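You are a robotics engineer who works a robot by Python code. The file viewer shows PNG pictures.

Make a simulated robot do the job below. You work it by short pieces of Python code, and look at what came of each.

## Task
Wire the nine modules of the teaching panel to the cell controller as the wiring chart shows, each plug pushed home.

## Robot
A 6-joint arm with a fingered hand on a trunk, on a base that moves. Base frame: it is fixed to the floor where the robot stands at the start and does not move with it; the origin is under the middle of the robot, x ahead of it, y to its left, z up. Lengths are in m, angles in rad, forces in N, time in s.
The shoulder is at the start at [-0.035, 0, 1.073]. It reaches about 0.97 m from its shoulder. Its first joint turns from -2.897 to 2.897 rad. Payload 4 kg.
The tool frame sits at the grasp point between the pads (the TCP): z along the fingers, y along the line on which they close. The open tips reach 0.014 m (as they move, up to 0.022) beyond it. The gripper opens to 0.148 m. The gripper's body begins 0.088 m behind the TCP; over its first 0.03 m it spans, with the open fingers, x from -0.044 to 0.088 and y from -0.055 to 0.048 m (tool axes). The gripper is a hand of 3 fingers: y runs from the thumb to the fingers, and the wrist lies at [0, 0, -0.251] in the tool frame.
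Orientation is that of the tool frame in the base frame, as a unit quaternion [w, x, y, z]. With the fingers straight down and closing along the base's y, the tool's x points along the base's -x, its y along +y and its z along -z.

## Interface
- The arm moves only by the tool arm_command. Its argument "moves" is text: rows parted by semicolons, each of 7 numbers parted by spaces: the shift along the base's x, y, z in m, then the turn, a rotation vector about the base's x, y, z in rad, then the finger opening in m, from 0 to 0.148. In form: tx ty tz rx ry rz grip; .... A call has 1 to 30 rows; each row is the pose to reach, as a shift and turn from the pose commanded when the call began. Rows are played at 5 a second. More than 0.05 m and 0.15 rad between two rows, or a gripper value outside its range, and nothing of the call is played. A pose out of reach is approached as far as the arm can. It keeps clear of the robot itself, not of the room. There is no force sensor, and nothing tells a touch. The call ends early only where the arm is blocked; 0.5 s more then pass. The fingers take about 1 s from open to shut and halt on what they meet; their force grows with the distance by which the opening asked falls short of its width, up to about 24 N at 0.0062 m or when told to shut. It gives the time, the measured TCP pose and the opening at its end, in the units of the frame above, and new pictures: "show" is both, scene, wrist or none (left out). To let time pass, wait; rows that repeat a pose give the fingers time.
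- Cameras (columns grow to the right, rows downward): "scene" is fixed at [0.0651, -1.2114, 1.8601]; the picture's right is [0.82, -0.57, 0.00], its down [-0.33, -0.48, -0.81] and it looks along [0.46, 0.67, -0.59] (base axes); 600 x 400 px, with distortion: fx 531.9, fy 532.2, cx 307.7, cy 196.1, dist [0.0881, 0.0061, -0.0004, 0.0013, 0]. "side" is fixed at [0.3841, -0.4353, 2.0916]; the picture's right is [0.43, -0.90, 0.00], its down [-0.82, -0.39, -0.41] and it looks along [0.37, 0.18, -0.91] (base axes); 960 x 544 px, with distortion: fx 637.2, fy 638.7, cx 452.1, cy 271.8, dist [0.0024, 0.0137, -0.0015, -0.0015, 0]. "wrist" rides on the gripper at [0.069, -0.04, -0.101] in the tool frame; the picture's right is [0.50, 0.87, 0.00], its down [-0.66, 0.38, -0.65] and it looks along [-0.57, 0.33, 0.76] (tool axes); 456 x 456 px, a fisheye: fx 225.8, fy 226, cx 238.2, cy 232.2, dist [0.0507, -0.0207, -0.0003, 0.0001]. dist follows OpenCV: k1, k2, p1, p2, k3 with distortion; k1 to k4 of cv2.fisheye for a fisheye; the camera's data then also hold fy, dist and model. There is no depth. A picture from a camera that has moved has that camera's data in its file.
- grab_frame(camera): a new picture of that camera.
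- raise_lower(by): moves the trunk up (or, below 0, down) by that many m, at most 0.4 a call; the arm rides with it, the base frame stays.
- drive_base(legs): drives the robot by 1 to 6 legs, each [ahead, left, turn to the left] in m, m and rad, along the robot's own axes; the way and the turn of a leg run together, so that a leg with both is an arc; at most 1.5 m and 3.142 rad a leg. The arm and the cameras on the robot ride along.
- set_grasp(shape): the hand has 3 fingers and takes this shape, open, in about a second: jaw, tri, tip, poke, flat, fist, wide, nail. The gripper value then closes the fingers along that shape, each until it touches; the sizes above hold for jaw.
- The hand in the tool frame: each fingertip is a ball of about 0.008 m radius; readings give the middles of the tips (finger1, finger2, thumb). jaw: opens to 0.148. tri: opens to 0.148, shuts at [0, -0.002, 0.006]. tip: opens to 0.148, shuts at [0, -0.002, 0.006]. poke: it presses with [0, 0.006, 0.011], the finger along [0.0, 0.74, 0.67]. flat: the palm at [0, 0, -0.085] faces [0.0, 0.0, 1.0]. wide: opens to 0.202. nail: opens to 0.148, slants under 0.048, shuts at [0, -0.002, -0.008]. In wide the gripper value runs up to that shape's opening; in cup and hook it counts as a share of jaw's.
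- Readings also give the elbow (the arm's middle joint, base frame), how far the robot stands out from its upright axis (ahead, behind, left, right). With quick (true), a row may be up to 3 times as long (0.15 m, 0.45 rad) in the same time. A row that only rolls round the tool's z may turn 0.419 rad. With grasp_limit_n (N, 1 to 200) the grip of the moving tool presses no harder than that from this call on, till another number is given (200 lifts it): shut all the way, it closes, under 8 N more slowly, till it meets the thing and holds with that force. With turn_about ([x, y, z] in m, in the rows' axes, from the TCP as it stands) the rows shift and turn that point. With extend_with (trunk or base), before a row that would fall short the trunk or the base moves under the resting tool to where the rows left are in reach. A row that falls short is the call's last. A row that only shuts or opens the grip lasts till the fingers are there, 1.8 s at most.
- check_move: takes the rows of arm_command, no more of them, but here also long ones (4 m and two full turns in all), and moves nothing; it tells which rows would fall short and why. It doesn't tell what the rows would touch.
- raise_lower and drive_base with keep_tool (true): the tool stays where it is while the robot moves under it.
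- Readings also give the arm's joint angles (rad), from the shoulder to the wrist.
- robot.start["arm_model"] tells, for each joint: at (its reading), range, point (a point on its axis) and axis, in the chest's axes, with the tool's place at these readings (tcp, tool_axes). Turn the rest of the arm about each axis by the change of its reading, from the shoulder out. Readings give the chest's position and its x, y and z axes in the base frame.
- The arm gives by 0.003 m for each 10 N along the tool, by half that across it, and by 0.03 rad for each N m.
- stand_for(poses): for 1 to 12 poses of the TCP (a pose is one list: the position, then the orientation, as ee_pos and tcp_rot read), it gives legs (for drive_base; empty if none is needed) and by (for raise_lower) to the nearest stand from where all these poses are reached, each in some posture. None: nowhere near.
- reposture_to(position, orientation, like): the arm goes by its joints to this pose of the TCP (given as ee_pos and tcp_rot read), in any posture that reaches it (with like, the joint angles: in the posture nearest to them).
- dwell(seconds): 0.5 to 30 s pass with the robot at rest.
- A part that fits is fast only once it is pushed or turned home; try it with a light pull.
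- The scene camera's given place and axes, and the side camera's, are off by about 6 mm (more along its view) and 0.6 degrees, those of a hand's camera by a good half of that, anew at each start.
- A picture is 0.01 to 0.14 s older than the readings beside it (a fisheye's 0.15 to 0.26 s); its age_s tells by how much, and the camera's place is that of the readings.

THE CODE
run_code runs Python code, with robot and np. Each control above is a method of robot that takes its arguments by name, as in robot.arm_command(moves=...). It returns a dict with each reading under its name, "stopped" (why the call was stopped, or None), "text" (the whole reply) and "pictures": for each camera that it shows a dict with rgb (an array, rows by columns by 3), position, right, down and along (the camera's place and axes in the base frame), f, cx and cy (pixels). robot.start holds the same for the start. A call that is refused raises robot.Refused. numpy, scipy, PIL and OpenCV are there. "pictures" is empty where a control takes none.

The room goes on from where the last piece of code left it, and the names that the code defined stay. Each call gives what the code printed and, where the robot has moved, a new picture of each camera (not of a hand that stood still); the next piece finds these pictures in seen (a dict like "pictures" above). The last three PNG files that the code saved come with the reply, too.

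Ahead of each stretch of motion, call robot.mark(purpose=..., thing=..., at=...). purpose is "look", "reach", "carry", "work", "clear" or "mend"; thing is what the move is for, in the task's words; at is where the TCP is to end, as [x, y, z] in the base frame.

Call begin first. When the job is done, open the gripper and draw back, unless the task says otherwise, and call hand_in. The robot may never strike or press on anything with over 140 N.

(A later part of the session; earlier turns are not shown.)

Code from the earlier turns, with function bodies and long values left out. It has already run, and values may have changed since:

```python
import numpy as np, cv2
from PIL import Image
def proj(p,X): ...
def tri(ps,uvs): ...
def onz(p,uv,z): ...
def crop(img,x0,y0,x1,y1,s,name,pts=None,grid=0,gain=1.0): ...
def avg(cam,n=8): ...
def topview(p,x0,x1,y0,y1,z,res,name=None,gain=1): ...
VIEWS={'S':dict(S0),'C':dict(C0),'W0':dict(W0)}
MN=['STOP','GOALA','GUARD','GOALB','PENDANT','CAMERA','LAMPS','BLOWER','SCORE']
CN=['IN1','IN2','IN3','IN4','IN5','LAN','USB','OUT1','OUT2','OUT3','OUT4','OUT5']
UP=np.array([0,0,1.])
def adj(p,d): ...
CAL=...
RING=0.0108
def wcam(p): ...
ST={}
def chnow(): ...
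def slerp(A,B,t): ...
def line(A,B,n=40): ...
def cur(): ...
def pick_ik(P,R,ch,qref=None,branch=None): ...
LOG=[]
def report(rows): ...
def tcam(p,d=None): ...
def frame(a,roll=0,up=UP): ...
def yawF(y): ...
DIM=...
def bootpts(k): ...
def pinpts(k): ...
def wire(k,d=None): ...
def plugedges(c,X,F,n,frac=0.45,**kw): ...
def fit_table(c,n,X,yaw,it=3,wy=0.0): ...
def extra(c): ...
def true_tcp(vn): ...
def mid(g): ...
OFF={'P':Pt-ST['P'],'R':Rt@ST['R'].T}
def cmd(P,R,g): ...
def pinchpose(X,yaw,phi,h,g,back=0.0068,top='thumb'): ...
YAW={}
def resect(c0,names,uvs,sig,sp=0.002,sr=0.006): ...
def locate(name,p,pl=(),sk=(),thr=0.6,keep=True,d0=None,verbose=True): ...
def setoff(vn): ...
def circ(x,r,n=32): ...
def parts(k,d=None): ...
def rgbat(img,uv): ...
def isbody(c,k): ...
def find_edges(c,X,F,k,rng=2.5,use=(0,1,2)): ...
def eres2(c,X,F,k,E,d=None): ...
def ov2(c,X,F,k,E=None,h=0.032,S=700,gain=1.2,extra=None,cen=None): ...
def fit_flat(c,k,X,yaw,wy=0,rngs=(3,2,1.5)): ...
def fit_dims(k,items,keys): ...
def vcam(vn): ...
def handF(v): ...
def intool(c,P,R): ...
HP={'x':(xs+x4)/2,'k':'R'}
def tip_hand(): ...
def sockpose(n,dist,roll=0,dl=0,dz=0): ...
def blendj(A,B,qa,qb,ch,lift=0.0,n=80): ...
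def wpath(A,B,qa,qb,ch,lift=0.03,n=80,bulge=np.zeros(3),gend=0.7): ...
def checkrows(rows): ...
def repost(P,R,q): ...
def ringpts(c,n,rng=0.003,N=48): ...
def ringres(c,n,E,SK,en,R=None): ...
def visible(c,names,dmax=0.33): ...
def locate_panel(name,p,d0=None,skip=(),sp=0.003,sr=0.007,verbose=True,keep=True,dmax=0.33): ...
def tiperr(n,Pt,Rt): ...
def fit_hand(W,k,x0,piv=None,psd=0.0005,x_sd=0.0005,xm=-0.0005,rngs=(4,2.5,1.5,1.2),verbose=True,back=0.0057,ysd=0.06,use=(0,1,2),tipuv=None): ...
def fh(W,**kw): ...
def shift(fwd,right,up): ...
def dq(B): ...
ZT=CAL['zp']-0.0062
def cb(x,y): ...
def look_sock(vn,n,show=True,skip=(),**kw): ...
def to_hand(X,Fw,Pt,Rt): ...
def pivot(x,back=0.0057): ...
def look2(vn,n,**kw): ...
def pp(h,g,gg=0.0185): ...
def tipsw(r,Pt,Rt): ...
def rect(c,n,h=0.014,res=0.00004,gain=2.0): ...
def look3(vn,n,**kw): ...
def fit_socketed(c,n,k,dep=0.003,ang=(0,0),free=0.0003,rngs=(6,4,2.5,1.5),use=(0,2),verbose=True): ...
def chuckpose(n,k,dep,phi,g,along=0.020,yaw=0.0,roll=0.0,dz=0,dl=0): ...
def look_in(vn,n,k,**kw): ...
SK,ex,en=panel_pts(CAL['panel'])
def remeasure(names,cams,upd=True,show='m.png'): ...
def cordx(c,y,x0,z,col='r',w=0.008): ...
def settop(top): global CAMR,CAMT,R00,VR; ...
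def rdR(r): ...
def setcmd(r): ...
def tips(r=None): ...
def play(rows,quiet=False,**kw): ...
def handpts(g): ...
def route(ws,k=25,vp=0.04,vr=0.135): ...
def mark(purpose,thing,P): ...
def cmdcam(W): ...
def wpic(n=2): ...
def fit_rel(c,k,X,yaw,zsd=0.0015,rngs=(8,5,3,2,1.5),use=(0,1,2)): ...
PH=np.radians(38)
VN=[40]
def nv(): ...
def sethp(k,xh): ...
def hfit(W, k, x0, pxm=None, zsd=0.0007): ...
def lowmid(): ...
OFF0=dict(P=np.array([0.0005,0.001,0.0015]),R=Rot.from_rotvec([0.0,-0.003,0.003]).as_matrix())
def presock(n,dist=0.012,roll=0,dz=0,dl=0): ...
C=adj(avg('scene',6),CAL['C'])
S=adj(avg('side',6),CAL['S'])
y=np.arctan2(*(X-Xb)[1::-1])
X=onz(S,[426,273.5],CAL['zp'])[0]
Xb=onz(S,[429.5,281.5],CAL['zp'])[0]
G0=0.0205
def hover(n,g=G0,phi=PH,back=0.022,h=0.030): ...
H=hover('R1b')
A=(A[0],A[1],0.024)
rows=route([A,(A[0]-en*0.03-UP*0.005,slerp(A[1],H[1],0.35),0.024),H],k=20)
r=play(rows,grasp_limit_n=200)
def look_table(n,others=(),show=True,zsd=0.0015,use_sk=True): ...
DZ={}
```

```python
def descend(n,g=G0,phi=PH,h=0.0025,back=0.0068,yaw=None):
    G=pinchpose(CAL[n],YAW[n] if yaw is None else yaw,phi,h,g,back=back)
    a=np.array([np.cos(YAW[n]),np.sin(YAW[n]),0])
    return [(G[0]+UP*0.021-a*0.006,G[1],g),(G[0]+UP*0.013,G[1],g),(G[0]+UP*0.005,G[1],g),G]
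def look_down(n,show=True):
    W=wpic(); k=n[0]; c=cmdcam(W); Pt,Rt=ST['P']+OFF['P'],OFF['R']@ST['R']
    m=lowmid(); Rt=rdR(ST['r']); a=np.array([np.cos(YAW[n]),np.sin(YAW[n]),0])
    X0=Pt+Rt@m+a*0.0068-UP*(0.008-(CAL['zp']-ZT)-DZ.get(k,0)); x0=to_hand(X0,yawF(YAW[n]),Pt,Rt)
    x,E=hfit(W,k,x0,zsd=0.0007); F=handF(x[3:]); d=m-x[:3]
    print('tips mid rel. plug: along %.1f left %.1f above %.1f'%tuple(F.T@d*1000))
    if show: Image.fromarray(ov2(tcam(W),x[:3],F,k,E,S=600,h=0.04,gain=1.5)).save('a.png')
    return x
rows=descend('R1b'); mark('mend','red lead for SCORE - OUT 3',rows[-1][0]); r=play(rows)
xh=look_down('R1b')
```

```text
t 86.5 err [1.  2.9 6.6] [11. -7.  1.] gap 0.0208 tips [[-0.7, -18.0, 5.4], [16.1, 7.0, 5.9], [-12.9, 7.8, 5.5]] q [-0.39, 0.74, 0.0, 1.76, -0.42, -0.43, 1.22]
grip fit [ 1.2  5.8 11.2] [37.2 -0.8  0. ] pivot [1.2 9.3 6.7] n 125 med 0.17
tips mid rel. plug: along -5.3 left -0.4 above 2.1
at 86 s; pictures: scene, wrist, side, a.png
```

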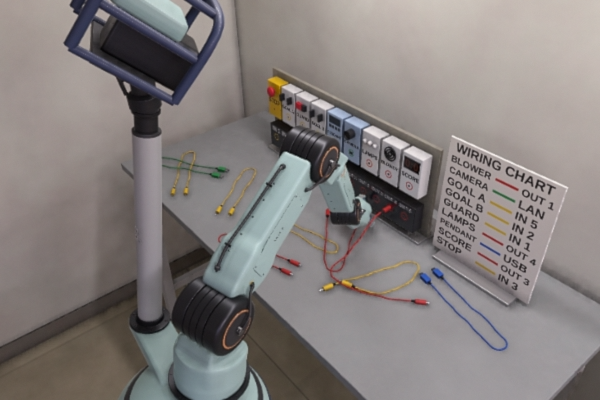

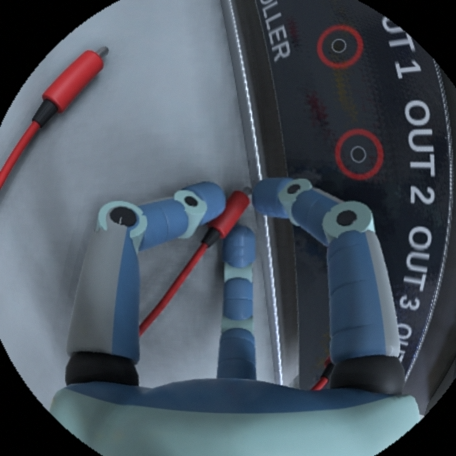

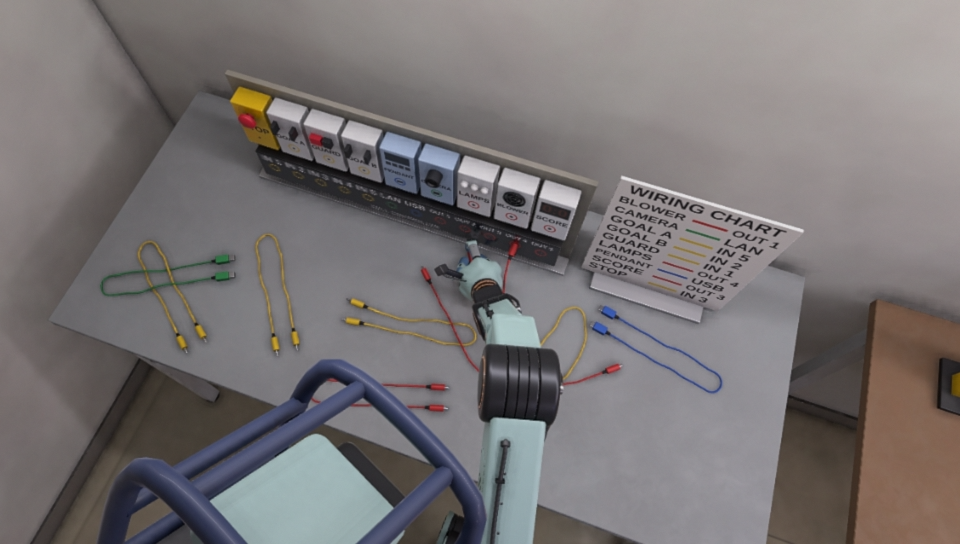

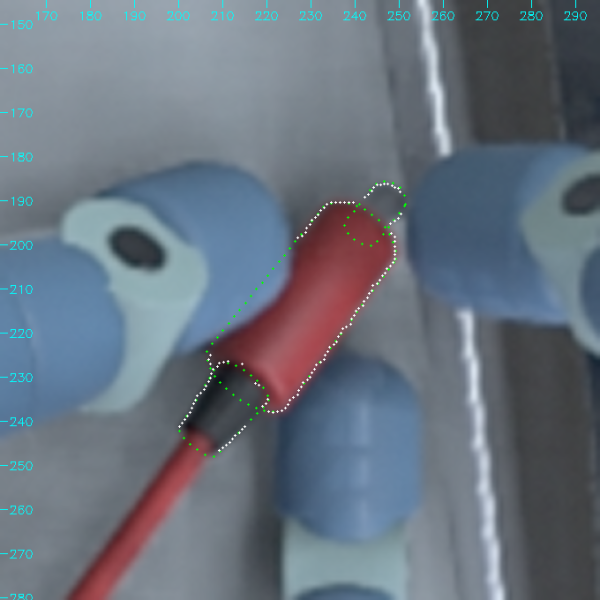

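```python
mark('mend','red lead for SCORE - OUT 3',ST['P']); r=play([(ST['P'],ST['R'],0.0165)])
xh=look_down('R1b')
```

```text
t 87.4 err [1.8 0.7 5.5] [ 6. -3.  1.] gap 0.0166 tips [[-0.5, -4.9, 0.4], [10.6, 1.4, 3.1], [-10.1, 6.2, 3.8]] q [-0.39, 0.74, 0.0, 1.75, -0.42, -0.42, 1.21]
grip fit [-0.6  3.2  8.8] [36.2  3.4  0.1] pivot [-0.3  6.6  4.2] n 80 med 0.20
tips mid rel. plug: along -4.7 left -0.6 above 2.7
at 87 s; pictures: scene, wrist, side, a.png
```

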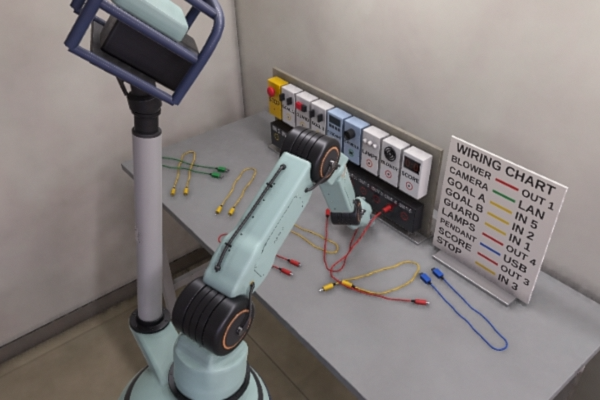

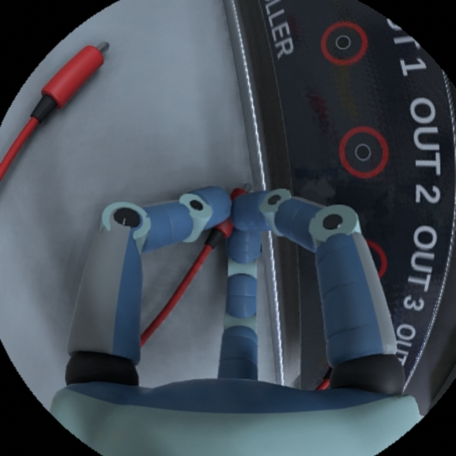

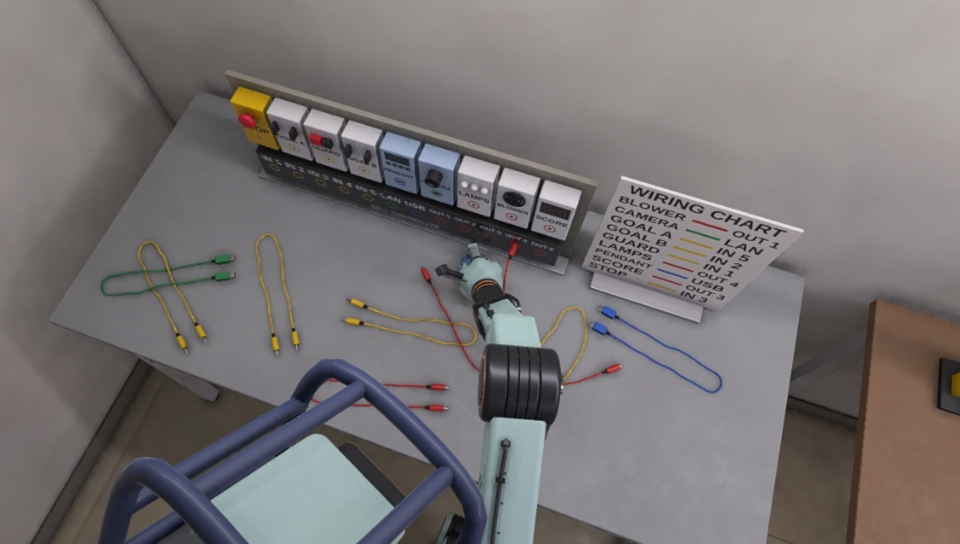

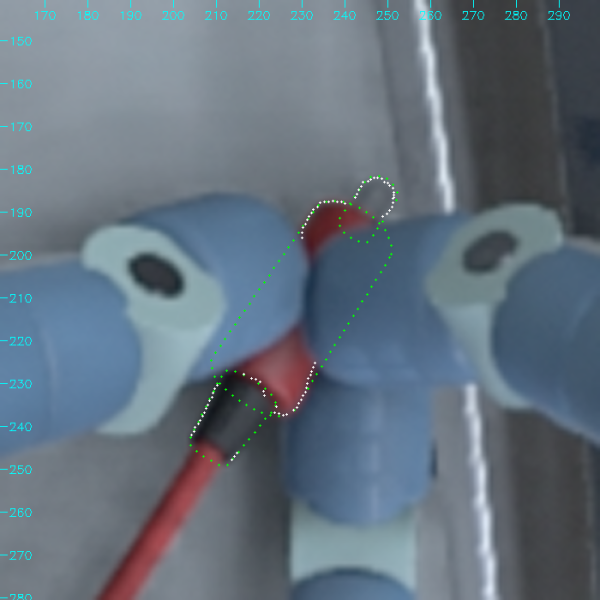

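```python
r=play([(ST['P'],ST['R'],0.0165)],grasp_limit_n=6)
xh=look_down('R1b'); print(robot.grab_frame(camera='wrist').keys())
```

```text
t 88.1 err [1.8 0.7 5.5] [ 6. -3.  1.] gap 0.0161 tips [[-0.8, -11.9, 3.2], [12.8, 2.5, 4.1], [-10.1, 6.2, 3.8]] q [-0.39, 0.74, 0.0, 1.75, -0.42, -0.42, 1.22]
grip fit [0.1 3.1 9.7] [37.3  3.4  0.1] pivot [0.5 6.5 5.2] n 79 med 0.19
tips mid rel. plug: along -5.4 left -0.9 above 2.5
dict_keys(['stopped', 'text', 'taken', 'pictures'])
at 88 s; pictures: scene, wrist, side, a.png
```

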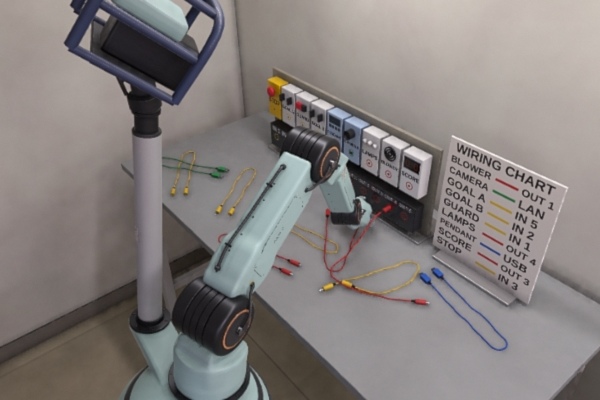

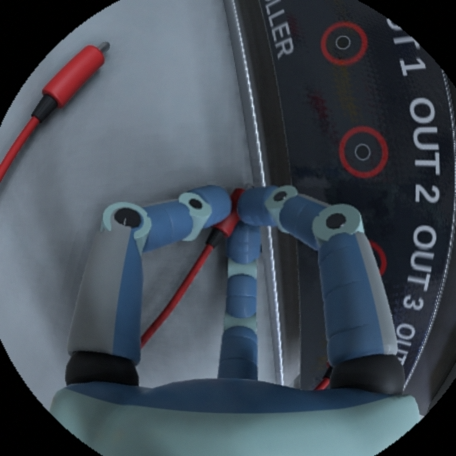

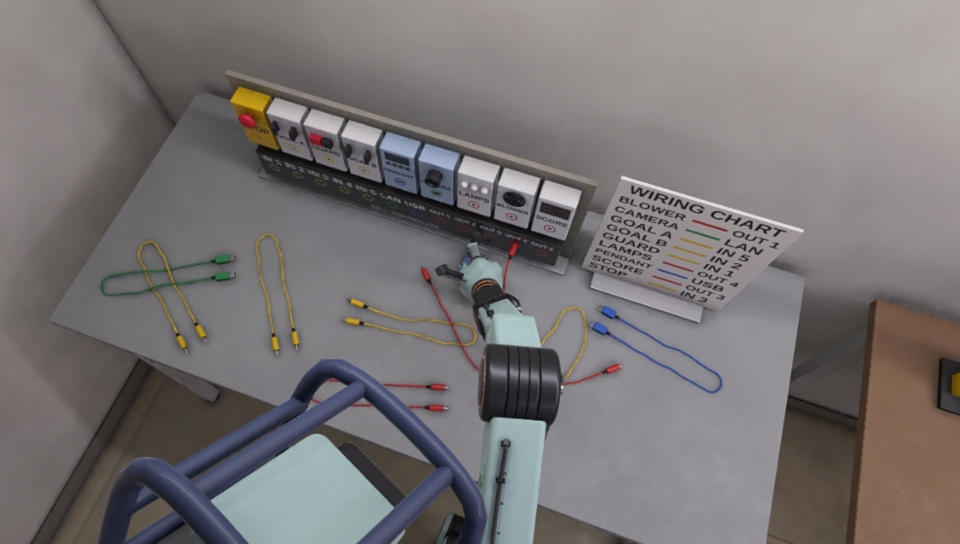

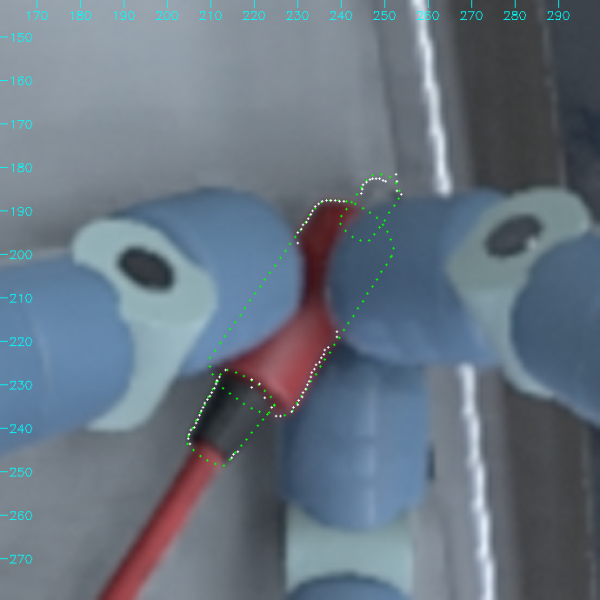

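```python
sethp('R',xh); OFF.update(OFF0); GH=0.010; ST['g']=GH
B=presock('OUT3',0.010); A=cur(); L=(A[0]+UP*0.034-en*0.003,A[1],GH)
rows=[(A[0]+UP*0.002,A[1],GH)]+route([A,L,(B[0]-en*0.014,B[1],GH),B],k=20); Q=report(rows)
mark('carry','red lead for SCORE - OUT 3',B[0]); r=play(rows); robot.grab_frame(camera='wrist')
def look4(n,**kw):
    m=lowmid(); HP['xm']=float(m[0]); kw.setdefault('x_sd',0.0005); kw.setdefault('ysd',0.04)
    e=look3(nv(),n,**kw); x=HP['x']; print('tips mid rel. plug: along %.1f left %.1f above %.1f'%tuple(handF(x[3:]).T@(m-x[:3])*1000)); return e
e=look4('OUT3')
```

```text
rows 9 clear table/panel/chart/wall [-0.004  0.016  0.175  0.824]
 margin 0.71 max dq [0.04 0.06 0.   0.04 0.34 0.06 0.22] end q [-0.58  0.62  0.    1.78  1.09 -0.55  0.3 ]
t 90.4 err [2.4 1.5 1.9] [4. 2. 3.] gap 0.0142 tips [[-0.7, -9.9, 4.3], [12.8, 4.5, 5.5], [-11.8, 6.9, 5.9]] q [-0.58, 0.62, 0.0, 1.78, 1.09, -0.54, 0.29]
true-cmd mm [-1.   2.9  2.1] mrad [7.3 2.7 6.8]
centre [ 0.8  4.  12.4] pitch/yaw/roll [43.3  2.3  0.1] sd [0.3 0.3 0.6 1.4 0.8 0.1] pinch [1.  8.  8.3] tip [ -0.2 -11.8  29.3] n [42, 0, 43] med 0.19
tip: gap 9.89 right -1.05 up 0.41 mm | axis right 0.9 up 5.6 roll 0.1 deg
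tips mid rel. plug: along -6.0 left 0.5 above 3.4
at 90 s; pictures: scene, wrist, side, a.png
```

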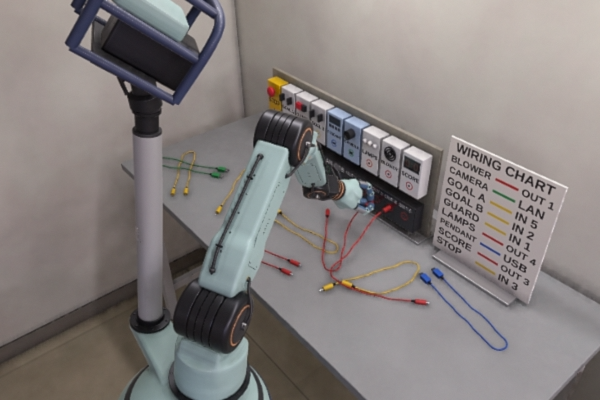

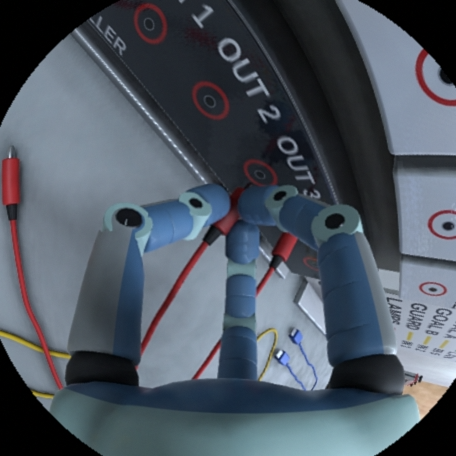

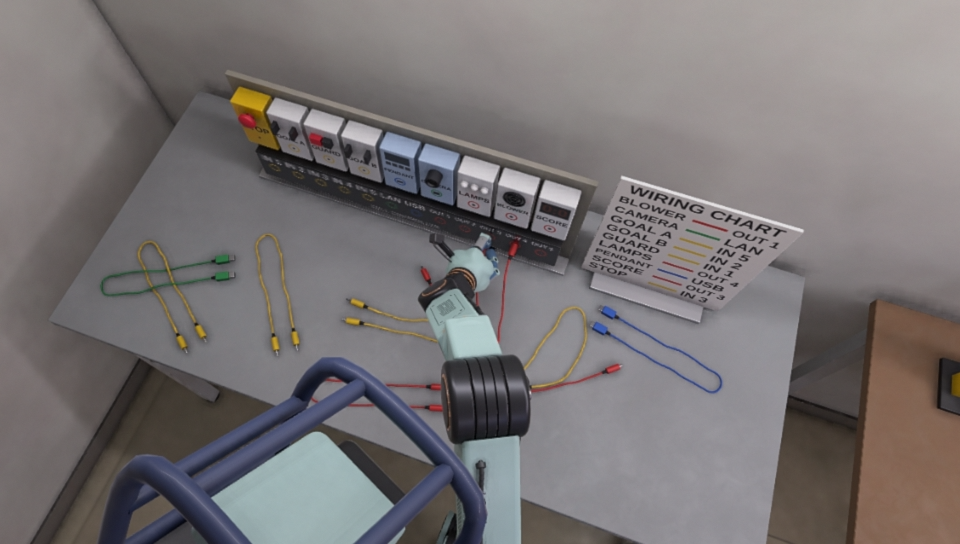

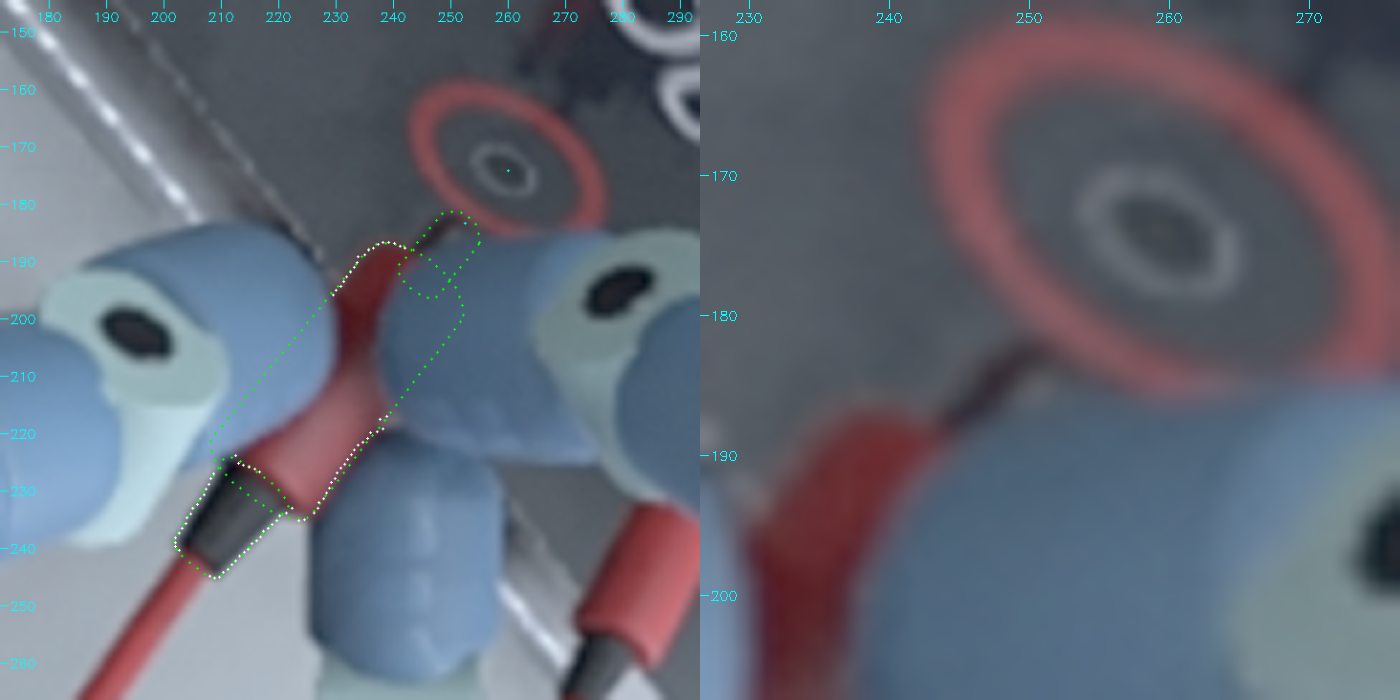

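```python
HP['x'][3]=np.radians(42.5); HP['y0']=HP['x'][4]
B=presock('OUT3',0.0025,dz=0.0003,dl=0.0005); mark('carry','red lead for SCORE - OUT 3',B[0])
r=play(line(cur(),B,3)[1:]); robot.grab_frame(camera='wrist')
e=look4('OUT3')
```

```text
t 91.3 err [-0.4  2.9  1.9] [3. 1. 2.] gap 0.0133 tips [[-0.7, -9.9, 4.3], [10.3, 3.0, 4.1], [-10.2, 5.8, 4.3]] q [-0.56, 0.61, 0.0, 1.71, 1.33, -0.44, 0.02]
true-cmd mm [-0.1  2.9  1.6] mrad [5.  0.8 2.9]
Traceback (most recent call last):
  File "code103", line 7, in look4
    e=look3(nv(),n,**kw); x=HP['x']; print('tips mid rel. plug: along %.1f left %.1f above %.1f'%tuple(handF(x[3:]).T@(m-x[:3])*1000)); return e
  File "code65", line 4, in look3
    return look_sock(vn,n,xm=HP['xm'],y0=HP['y0'],**kw)
  File "code47", line 10, in look_sock
    kw.setdefault('ysd',0.3); kw.setdefault('use',(0,2)); xx=fh(W,**kw); e=tiperr(n,Pt,Rt); t_,F_=tip_hand(); SK,ex,en=panel_pts(CAL['panel'])
                                                             ~~^^^^^^^^
  File "code39", line 3, in fh
    x,E,_=fit_hand(W,HP['k'],HP['x'],**kw); HP['x']=x; HP['E']=E; return x
          ~~~~~~~~^^^^^^^^^^^^^^^^^^^^^^^^
numpy.linalg.LinAlgError: Singular matrix
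at 92 s; pictures: scene, wrist, side
```

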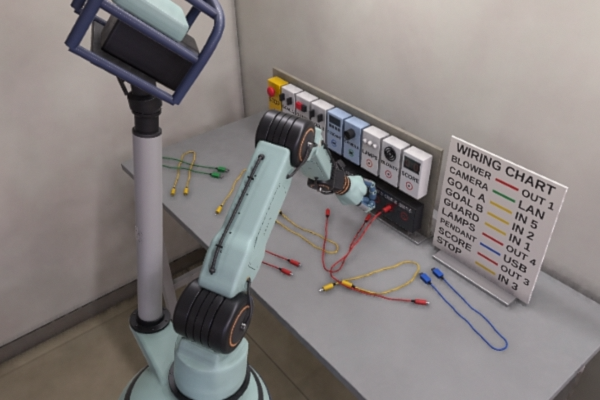

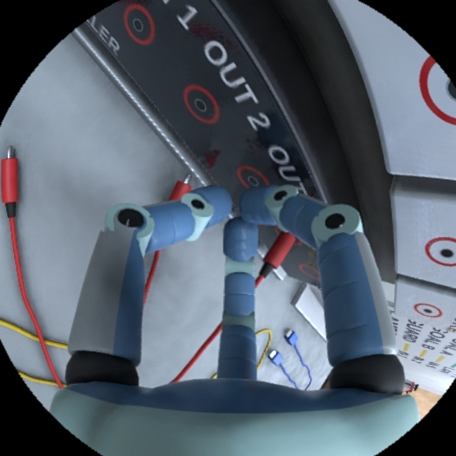

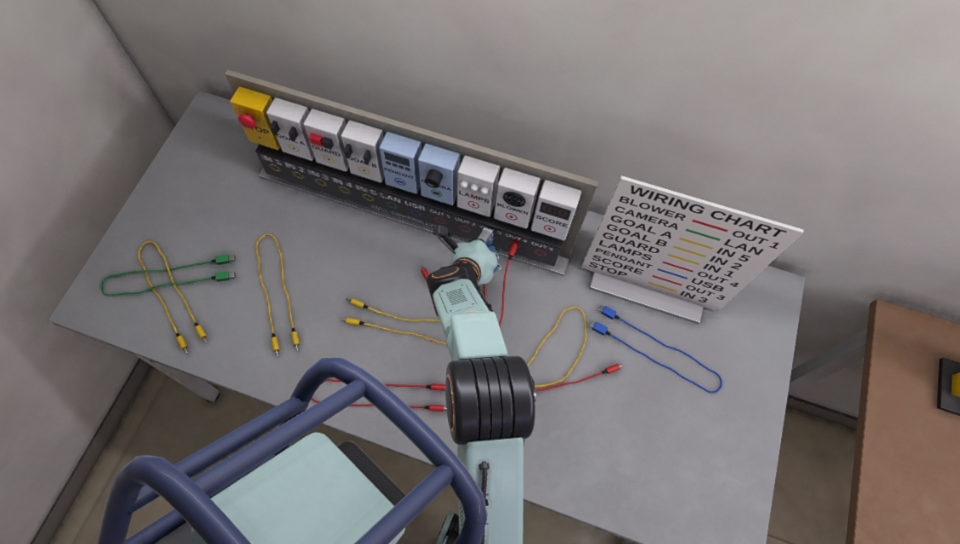

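```python
print(VN); Pt,Rt=true_tcp('W%d'%VN[0]); tiperr('OUT3',Pt,Rt)
print(LOG[-1][3]['text'])
ims=[crop(VIEWS[v]['rgb'],190,160,290,260,6,None,gain=1.6,grid=10) for v in ('W45','W46')]
Image.fromarray(np.hstack(ims)).save('a.png')
C=adj(avg('scene',6),CAL['C']); crop(C['rgb'],330,165,410,245,10,'c.png',gain=1.4,grid=10);
```

```text
[46]
tip: gap 1.61 right 0.77 up -0.14 mm | axis right 0.2 up 0.1 roll -0.1 deg
time: 91.3
ee_pos: [0.9401, -0.2457, 0.9058]
tcp_rot: [0.097, 0.877, 0.262, 0.392]
finger_gap: 0.0133
shape: tri
fingertips: [[0.0089, 0.0043, 0.0043], [-0.0077, 0.0074, 0.0041], [0.0001, -0.0117, 0.0043]]
joint angles: [-0.562, 0.609, 0.0, 1.71, 1.326, -0.442, 0.021]
elbow: [0.5588, -0.4024, 1.3197]
joints allow a turn about the tool's z of: [2.967, -2.967]
trunk travel left (down, up): [-0.225, 0.092]
robot x, y, heading: [0.3369, -0.5321, -0.009]
stands out: [0.625, 0.302, 0.383, 0.26]
chest position: [0.2741, -0.5324, 1.0793]
chest axes: [[0.9857, -0.0061, -0.1686], [0.0061, 1.0, 0.0], [0.1686, -0.001, 0.9857]]
at 92 s; pictures: a.png, c.png
```

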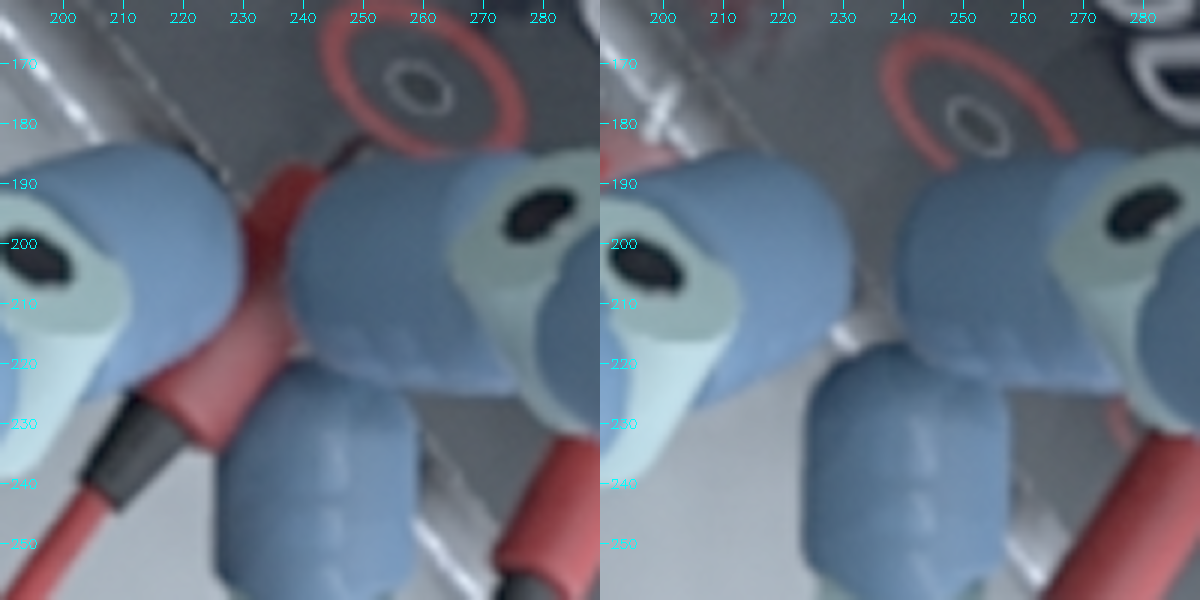

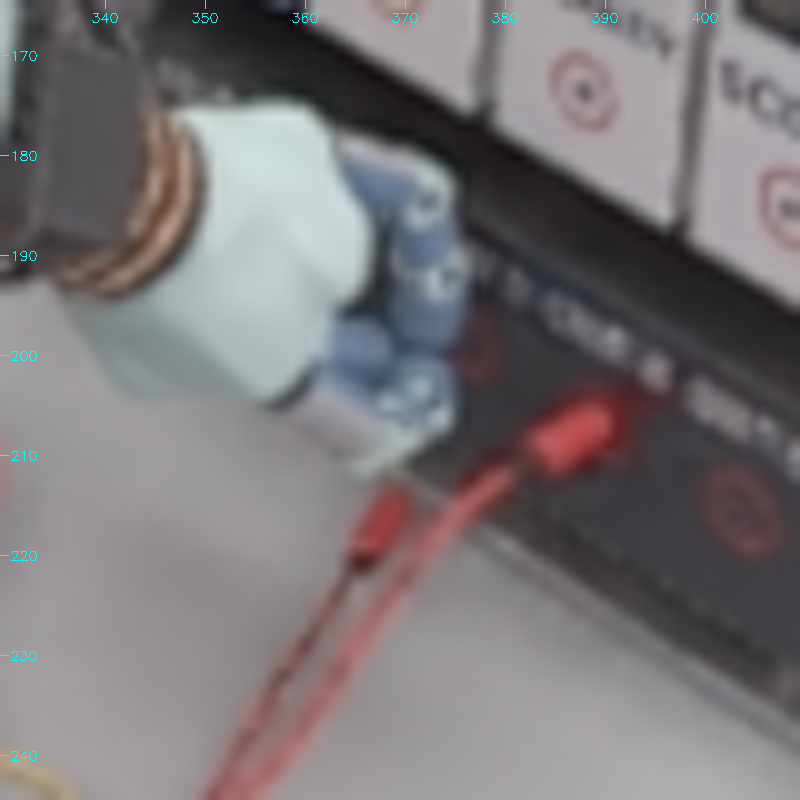

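```python
settop('thumb'); HPs=dict(HP); ims=[]
for vn,li in (('W4',2),('W5',3),('W6',4),('W7',5),('W13',10),('W14',11),('W15',12),('W22',21),('W23',22),('W24',23),('W26',25),('W28',27)):
    W=VIEWS[vn]; t=np.array(LOG[li][3]['fingertips']); m=t[:2].mean(0)
    x0=np.r_[m+handF([0.66,0,0])@np.array([0.006,0,-0.003]),0.66,0,0]
    try:
        x,E,_=fit_hand(W,'R',x0,xm=m[0],x_sd=0.0004,ysd=0.04,y0=0.0,use=(0,2),rngs=(6,4,2.5,1.5),verbose=False); F=handF(x[3:])
        print(vn,LOG[li][3]['time'],'pitch/yaw',np.round(np.degrees(x[3:5]),1),'mid rel (along,left,above)',np.round(F.T@(m-x[:3])*1000,1),'top rel',np.round(F.T@(t[2]-x[:3])*1000,1),'sep %.1f'%(np.linalg.norm(t[0]-t[1])*1000),len(E))
        ims.append(ov2(tcam(W),x[:3],F,'R',None,S=320,gain=1.6,h=0.028))
    except Exception as e: print(vn,e)
while len(ims)%4: ims.append(ims[-1]*0)
Image.fromarray(np.vstack([np.hstack(ims[i:i+4]) for i in range(0,len(ims),4)])).save('a.png'); settop('f1')
```

```text
W4 14.6 pitch/yaw [38.9  1.5] mid rel (along,left,above) [-5.9  0.1  4.9] top rel [-4.2  1.  11.6] sep 20.4 52
W5 15.8 pitch/yaw [39.1  1. ] mid rel (along,left,above) [-6.3 -0.   5.5] top rel [-4.6  0.6 12.5] sep 19.8 55
W6 18.1 pitch/yaw [44.9 -0.3] mid rel (along,left,above) [-5.8  0.   7.8] top rel [-3.8 -0.6 14.5] sep 21.1 62
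W7 20.4 pitch/yaw [29.4 -1.4] mid rel (along,left,above) [-7.2 -0.   1.9] top rel [-7.1 -0.8  8.7] sep 21.3 22
W13 32.4 pitch/yaw [37.2  6.8] mid rel (along,left,above) [-6.1 -0.   2.5] top rel [ 5.4 -1.6 18.8] sep 25.3 84
W14 34.9 pitch/yaw [41.9  5.8] mid rel (along,left,above) [-6.3 -0.1  2.9] top rel [ 6.5 -1.6 18.1] sep 25.3 85
W15 35.9 pitch/yaw [50.5  1. ] mid rel (along,left,above) [-6.  -0.   2.7] top rel [ 9.  -0.4 15.8] sep 25.3 78
W22 54.1 pitch/yaw [39.8  1.3] mid rel (along,left,above) [-5.8  0.   3.5] top rel [ 1.6 -0.7 11.5] sep 22.6 56
W23 56.2 pitch/yaw [37.5  1.4] mid rel (along,left,above) [-6.6 -0.1  3.6] top rel [ 0.9 -1.  13.4] sep 24.1 61
W24 57.1 pitch/yaw [38.9  0.7] mid rel (along,left,above) [-6.3  0.   3.4] top rel [-0.2 -0.2 12. ] sep 24.1 55
W26 58.8 pitch/yaw [37.9 -1.5] mid rel (along,left,above) [-6.   0.1  3.6] top rel [-0.6 -0.4 13.3] sep 21.4 66
W28 60.2 pitch/yaw [40.5  0. ] mid rel (along,left,above) [-5.1 -0.1  3. ] top rel [ 0.6 -0.6 12.3] sep 23.0 70
at 92 s; pictures: a.png
```

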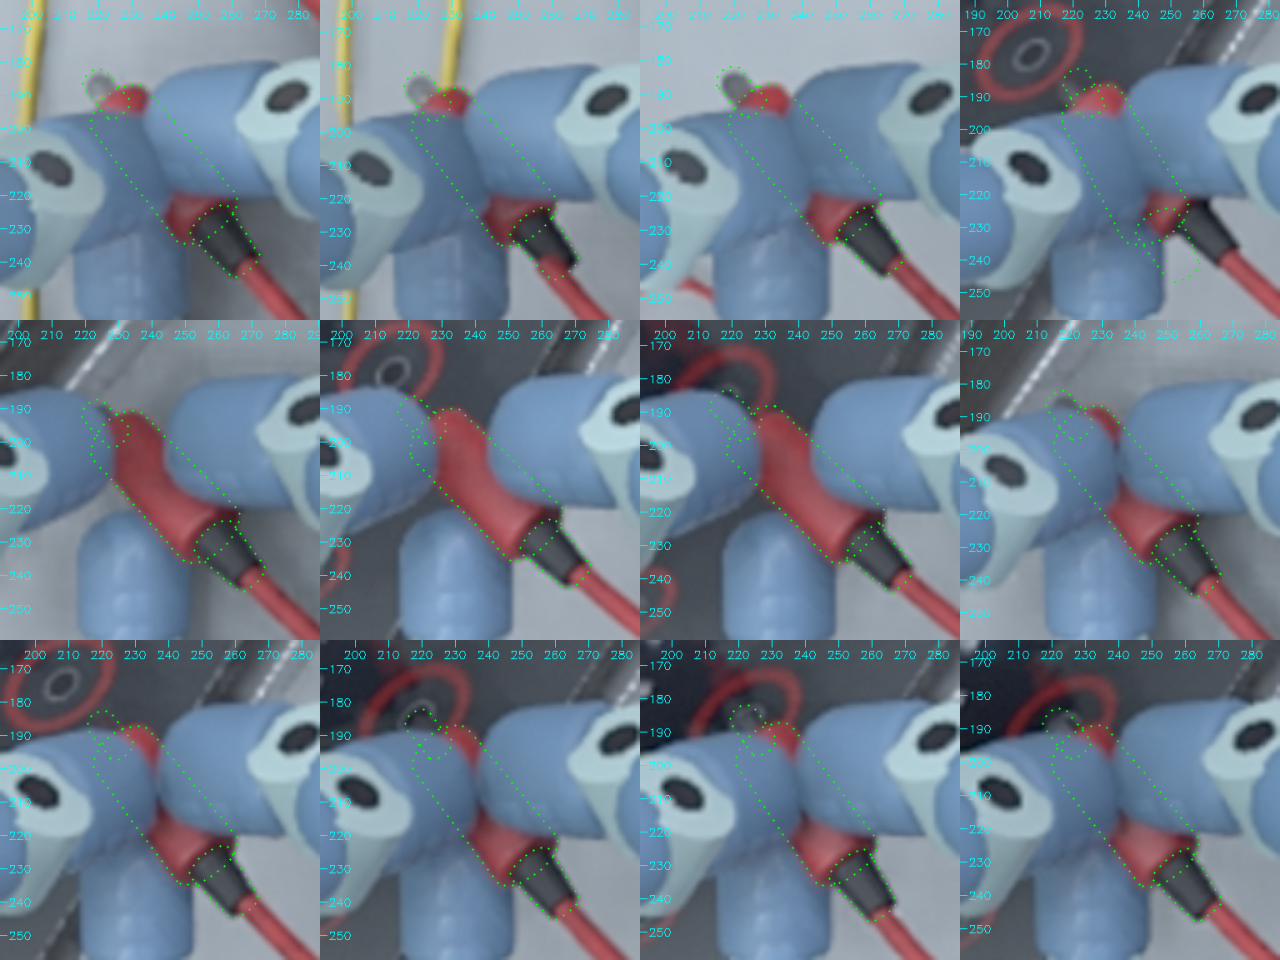

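```python
c=vcam('W46'); X,e=tri([c,C],[[181,189],[367.5,216.8]]); print(X,e)
X=onz(C,[367.5,216.8],CAL['zp'])[0]; Xb=onz(C,[361,228.5],0.823)[0]; y=np.arctan2(*(X-Xb)[1::-1]); print(X,np.degrees(y))
CAL['R1b']=X; YAW['R1b']=y; remeasure(['R1b'],[C,c])
settop('thumb'); OFF['P']=np.array([0.0005,0.0015,0.0025]); OFF['R']=np.eye(3); G0=0.0185
for dy in (0,-5,-10,-15):
    P=pinchpose(CAL['R1b'],YAW['R1b']+np.radians(dy),PH,0.001,G0); print(dy,pick_ik(P[0],P[1],chnow(),branch=-1).round(2))
```

```text
[ 0.9519 -0.2359  0.8282] [array([-2.61,  0.77]), array([ 0.63, -0.32])]
[ 0.9502 -0.235   0.8271] 30.679349856689676
R1b [ 0.9509 -0.2356  0.8271] yaw 32.2 moved mm [ 0.7 -0.6] deg 1.5 n [10, 12] med 0.15
0 [-0.38  0.75  0.    1.76 -0.28 -0.43 -3.06]
-5 [-0.41  0.75  0.    1.77 -0.04 -0.44  3.08]
-10 [-0.44  0.75  0.    1.77  0.18 -0.45  2.95]
-15 [-0.48  0.76  0.    1.76  0.4  -0.47  2.82]
at 92 s; pictures: m.png
```

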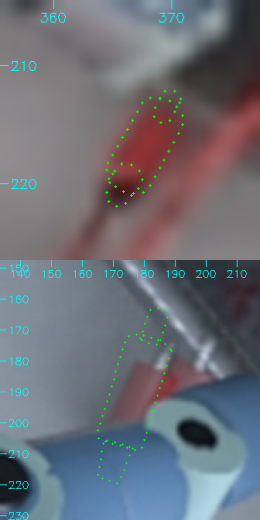

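```python
settop('f1'); W=wpic(4); c,_=locate_panel(nv(),W,verbose=False,keep=False); settop('thumb')
X,y,E,sd,med=fit_rel(c,'R',CAL['R1b'],YAW['R1b'],zsd=0.0005); print(X,np.degrees(y),sd*1000,med,len(E),'dist',-(X-SK['IN1'])@en)
foot=[SK['OUT3']*[1,1,0]+ex*s-en*d+UP*ZT for s in np.arange(-0.06,0.06,0.004) for d in (0,0.01,0.02)]
Image.fromarray(np.hstack([ov2(c,X,yawF(y),'R',E,S=700,h=0.06,gain=1.5,extra=foot),cv2.resize(crop(VIEWS['W44']['rgb'],170,90,330,250,4,None,gain=1.5,pts=proj(vcam('W44'),foot)),(700,700))])).save('a.png')
```

```text
[ 0.9562 -0.2362  0.8272] 25.570466413467138 [ 0.4848  0.2683  0.4948 14.1985] 0.1945053567235675 46 dist 0.014466348626243748
at 92 s; pictures: a.png
```

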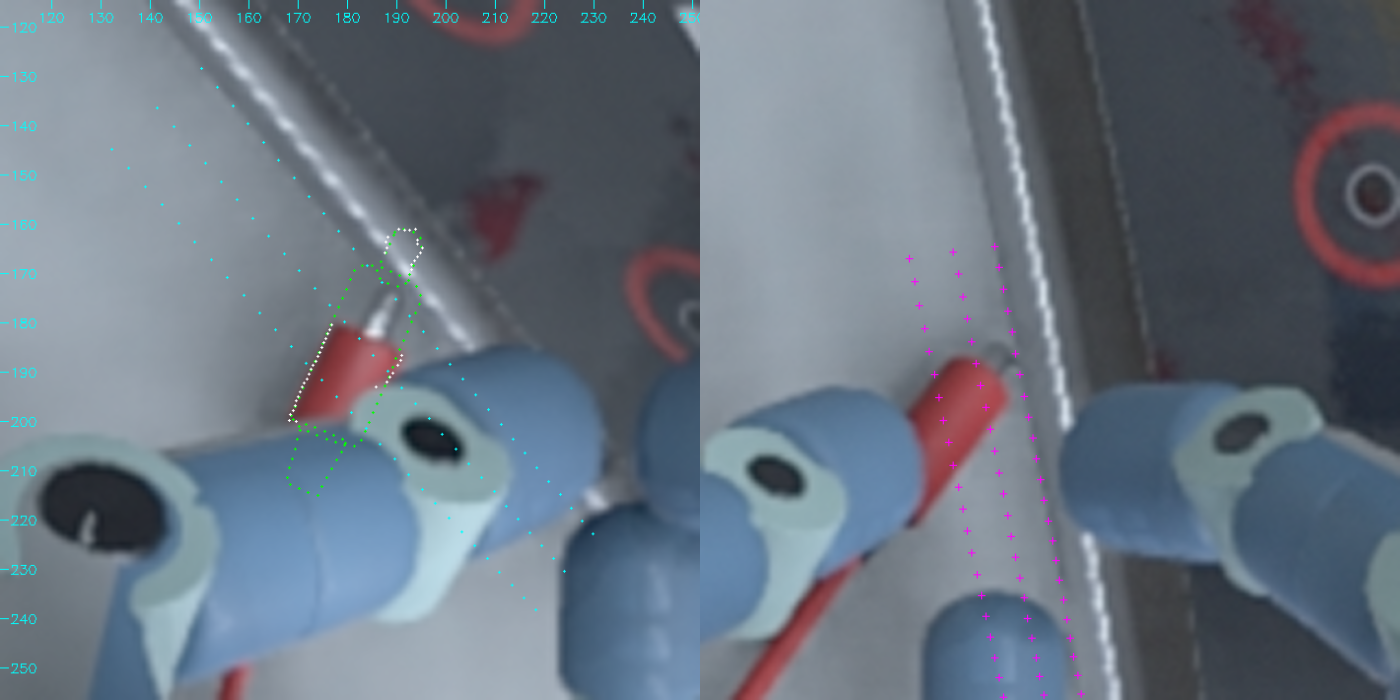

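```python
X0=onz(c,[184,183.5],CAL['zp'])[0]-0.014*np.array([np.cos(0.45),np.sin(0.45),0])
X,y,E,sd,med=fit_rel(c,'R',X0,0.45,zsd=0.0005,rngs=(3,2,1.5)); print(X,np.degrees(y),sd*1000,med,len(E),'dist',-(X-SK['IN1'])@en)
CAL['R1b']=np.r_[X[:2],CAL['zp']]; YAW['R1b']=y
for dy in (0,-3,-6,-9):
    P=pinchpose(CAL['R1b'],YAW['R1b']+np.radians(dy),PH,0.001,G0); print(dy,pick_ik(P[0],P[1],chnow(),branch=-1).round(2))
Image.fromarray(ov2(c,X,yawF(y),'R',E,S=500,h=0.04,gain=1.5)).save('a.png')
```

```text
[ 0.9462 -0.2407  0.8271] 23.386594314146578 [ 0.3161  0.233   0.497  20.2056] 0.16466860835811303 55 dist 0.024932428269819826
0 [-0.43  0.74  0.    1.79  0.12 -0.46  2.99]
-3 [-0.45  0.74  0.    1.79  0.25 -0.47  2.91]
-6 [-0.47  0.75  0.    1.79  0.37 -0.48  2.84]
-9 [-0.49  0.75  0.    1.78  0.5  -0.5   2.78]
at 92 s; pictures: a.png
```

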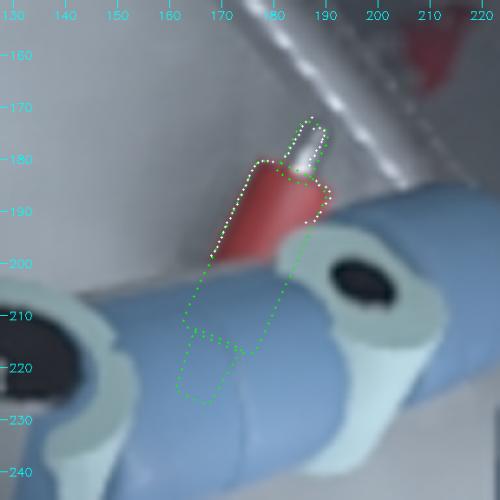

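```python
YH=np.radians(20)
H=pinchpose(CAL['R1b'],YH,PH,0.030,G0,back=0.0068+0.026); A=cur(); A=(A[0],A[1],0.024)
rows=route([A,(A[0]-en*0.028+ex*-0.004,slerp(A[1],H[1],0.25),0.024),(H[0]+UP*0.022,slerp(A[1],H[1],0.92),G0),H],k=20); Q=report(rows); print(np.round(Q[::4],2))
mark('mend','red lead for SCORE - OUT 3',H[0]); r=play(rows,grasp_limit_n=13)
look_table('R1b');
```

```text
rows 17 clear table/panel/chart/wall [0.02  0.008 0.147 0.829]
 margin 0.10 max dq [0.01 0.03 0.   0.03 0.1  0.04 0.22] end q [-0.46  0.64  0.    1.91  0.28 -0.49  2.9 ]
[[-0.56  0.61  0.    1.72  1.31 -0.44  0.09]
 [-0.56  0.56  0.    1.82  1.18 -0.38  0.7 ]
 [-0.51  0.56  0.    1.85  0.86 -0.33  1.48]
 [-0.48  0.58  0.    1.88  0.47 -0.37  2.34]
 [-0.46  0.64  0.    1.91  0.28 -0.49  2.9 ]]
t 95.3 err [1.5 1.8 2.3] [ 6. -1. -5.] gap 0.0191 tips [[14.2, 8.6, 6.3], [-14.8, 8.6, 5.9], [-0.2, -16.9, 6.4]] q [-0.46, 0.64, 0.0, 1.91, 0.28, -0.48, 2.9]
true-cmd mm [0.5 0.6 5.1] mrad [-9.2 -7.4 10.3]
W48 R1b sk 8 shift [1.6 2.3 0.1] yaw 29.6 sd [ 0.4  0.5  0.6 10.4] med 0.15 78
at 95 s; pictures: scene, wrist, side, a.png
```

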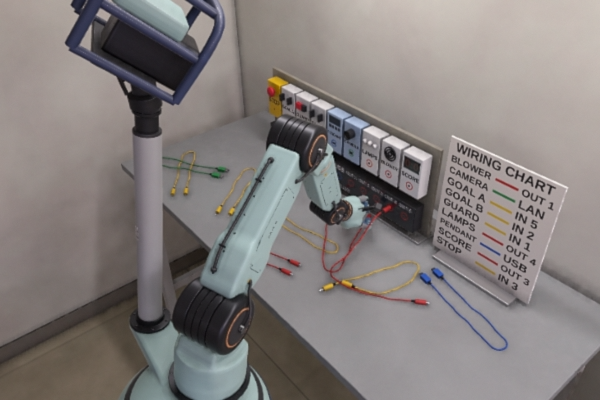

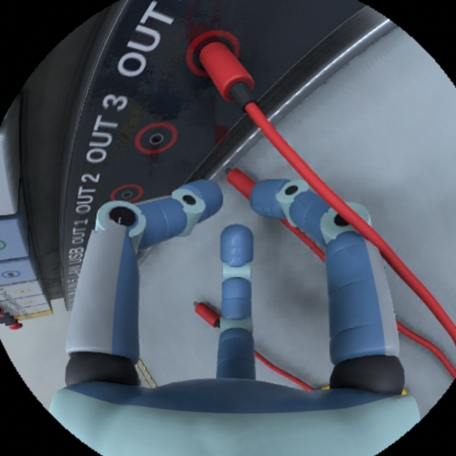

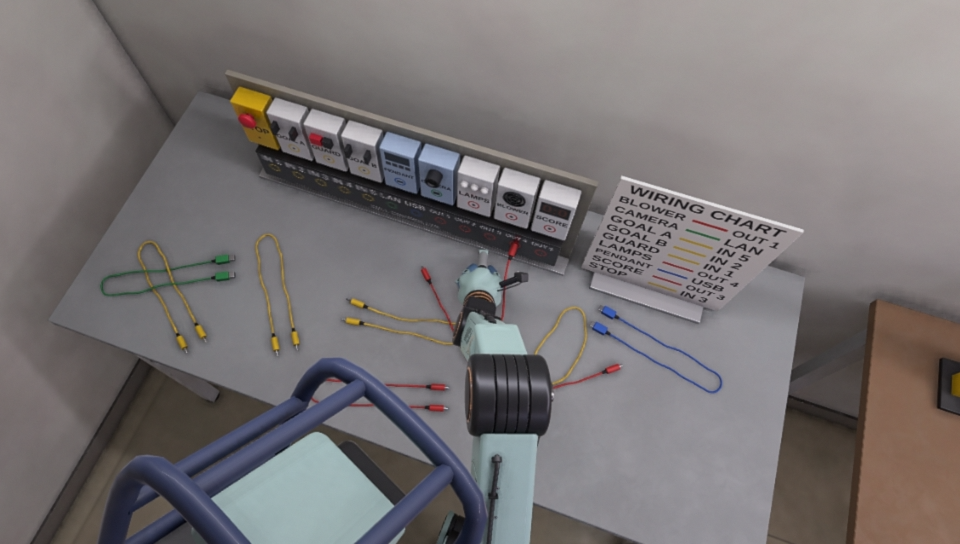

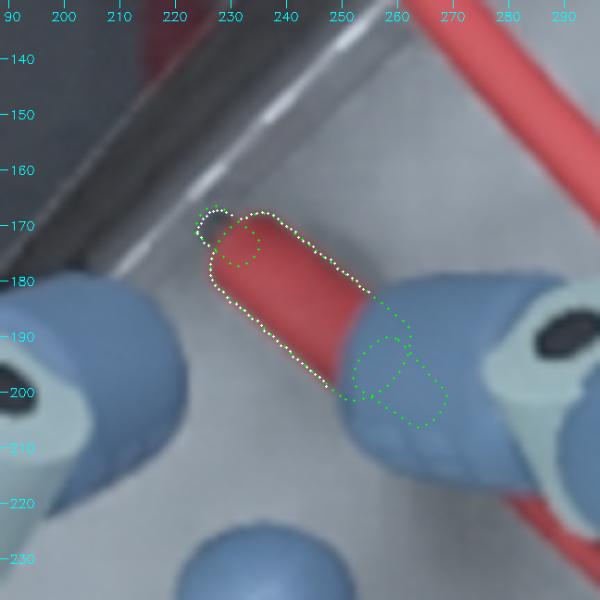

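```python
W=VIEWS['W48']; USED={'OUT4'}
c,Es=locate_panel('W48',W,skip=tuple(USED),keep=False); setoff('W48')
X,y,E,sd,med=fit_rel(c,'R',CAL['R1b'],YAW['R1b'],zsd=0.0006,rngs=(4,2,1.5)); print(X,np.degrees(y),sd*1000,med,len(E))
c=locate('W48',W,['R1a'],[n for n in visible(wcam(W),CN+MN) if n not in USED],keep=False); setoff('W48')
X,y,E,sd,med=fit_rel(c,'R',CAL['R1b'],YAW['R1b'],zsd=0.0006,rngs=(4,2,1.5)); print(X,np.degrees(y),sd*1000,med,len(E))
_=fit_socketed(c,'OUT4','R',dep=0.009,free=0.003)
```

```text
W48 sd [0.6 0.8 0.5 5.4 3.7 4.4] {'OUT2': (37, 0.16, 0.13, 10.81), 'OUT3': (48, -0.04, -0.04, 10.84)}
true-cmd mm [0.6 0.8 5. ] mrad [-6.9 -6.4 10.9]
[ 0.9478 -0.2383  0.8273] 29.642551973083737 [ 0.4281  0.5021  0.5629 10.2759] 0.13911687669187067 78
W48 d [-0.0021 -0.0001 -0.0042 -0.0014  0.0077 -0.0139] sd [0.0007 0.001  0.0007 0.0048 0.0045 0.0041] {'R1a': [0.0, 0.0], 'OUT2': [0.3, 0.2], 'OUT3': [-0.2, -0.2]}
true-cmd mm [0.  0.5 5.2] mrad [-3.4 -6.7  8.4]
[ 0.9475 -0.2382  0.8273] 29.47977287696993 [ 0.4394  0.5074  0.5632 10.4295] 0.1622724522589678 77
OUT4 depth 5.76 (sd 0.33) shoulder gap 3.24 | axis right 0.1 up -0.2 | off 1.23 1.86 | n 132 med 0.16
at 95 s; pictures: none, as the robot has not moved
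```

```python
X4,F4,E,v=fit_socketed(c,'OUT4','R',dep=0.009,free=0.0002)
X5=SK['OUT4']-en*DIM['R']['L']/2
ringp=[SK['OUT4']+RING*(ex*np.cos(t)+UP*np.sin(t)) for t in np.linspace(0,6.28,40)]
Image.fromarray(np.hstack([ov2(c,X5,frame(en),'R',E,S=700,h=0.03,gain=1.5,extra=ringp),ov2(vcam('W45'),X5,frame(en),'R',None,S=700,h=0.03,gain=1.5,extra=ringp)])).save('a.png')
```

```text
OUT4 depth 6.45 (sd 0.36) shoulder gap 2.55 | axis right -1.1 up -2.2 | off 0.31 0.09 | n 128 med 0.30
at 95 s; pictures: a.png
```

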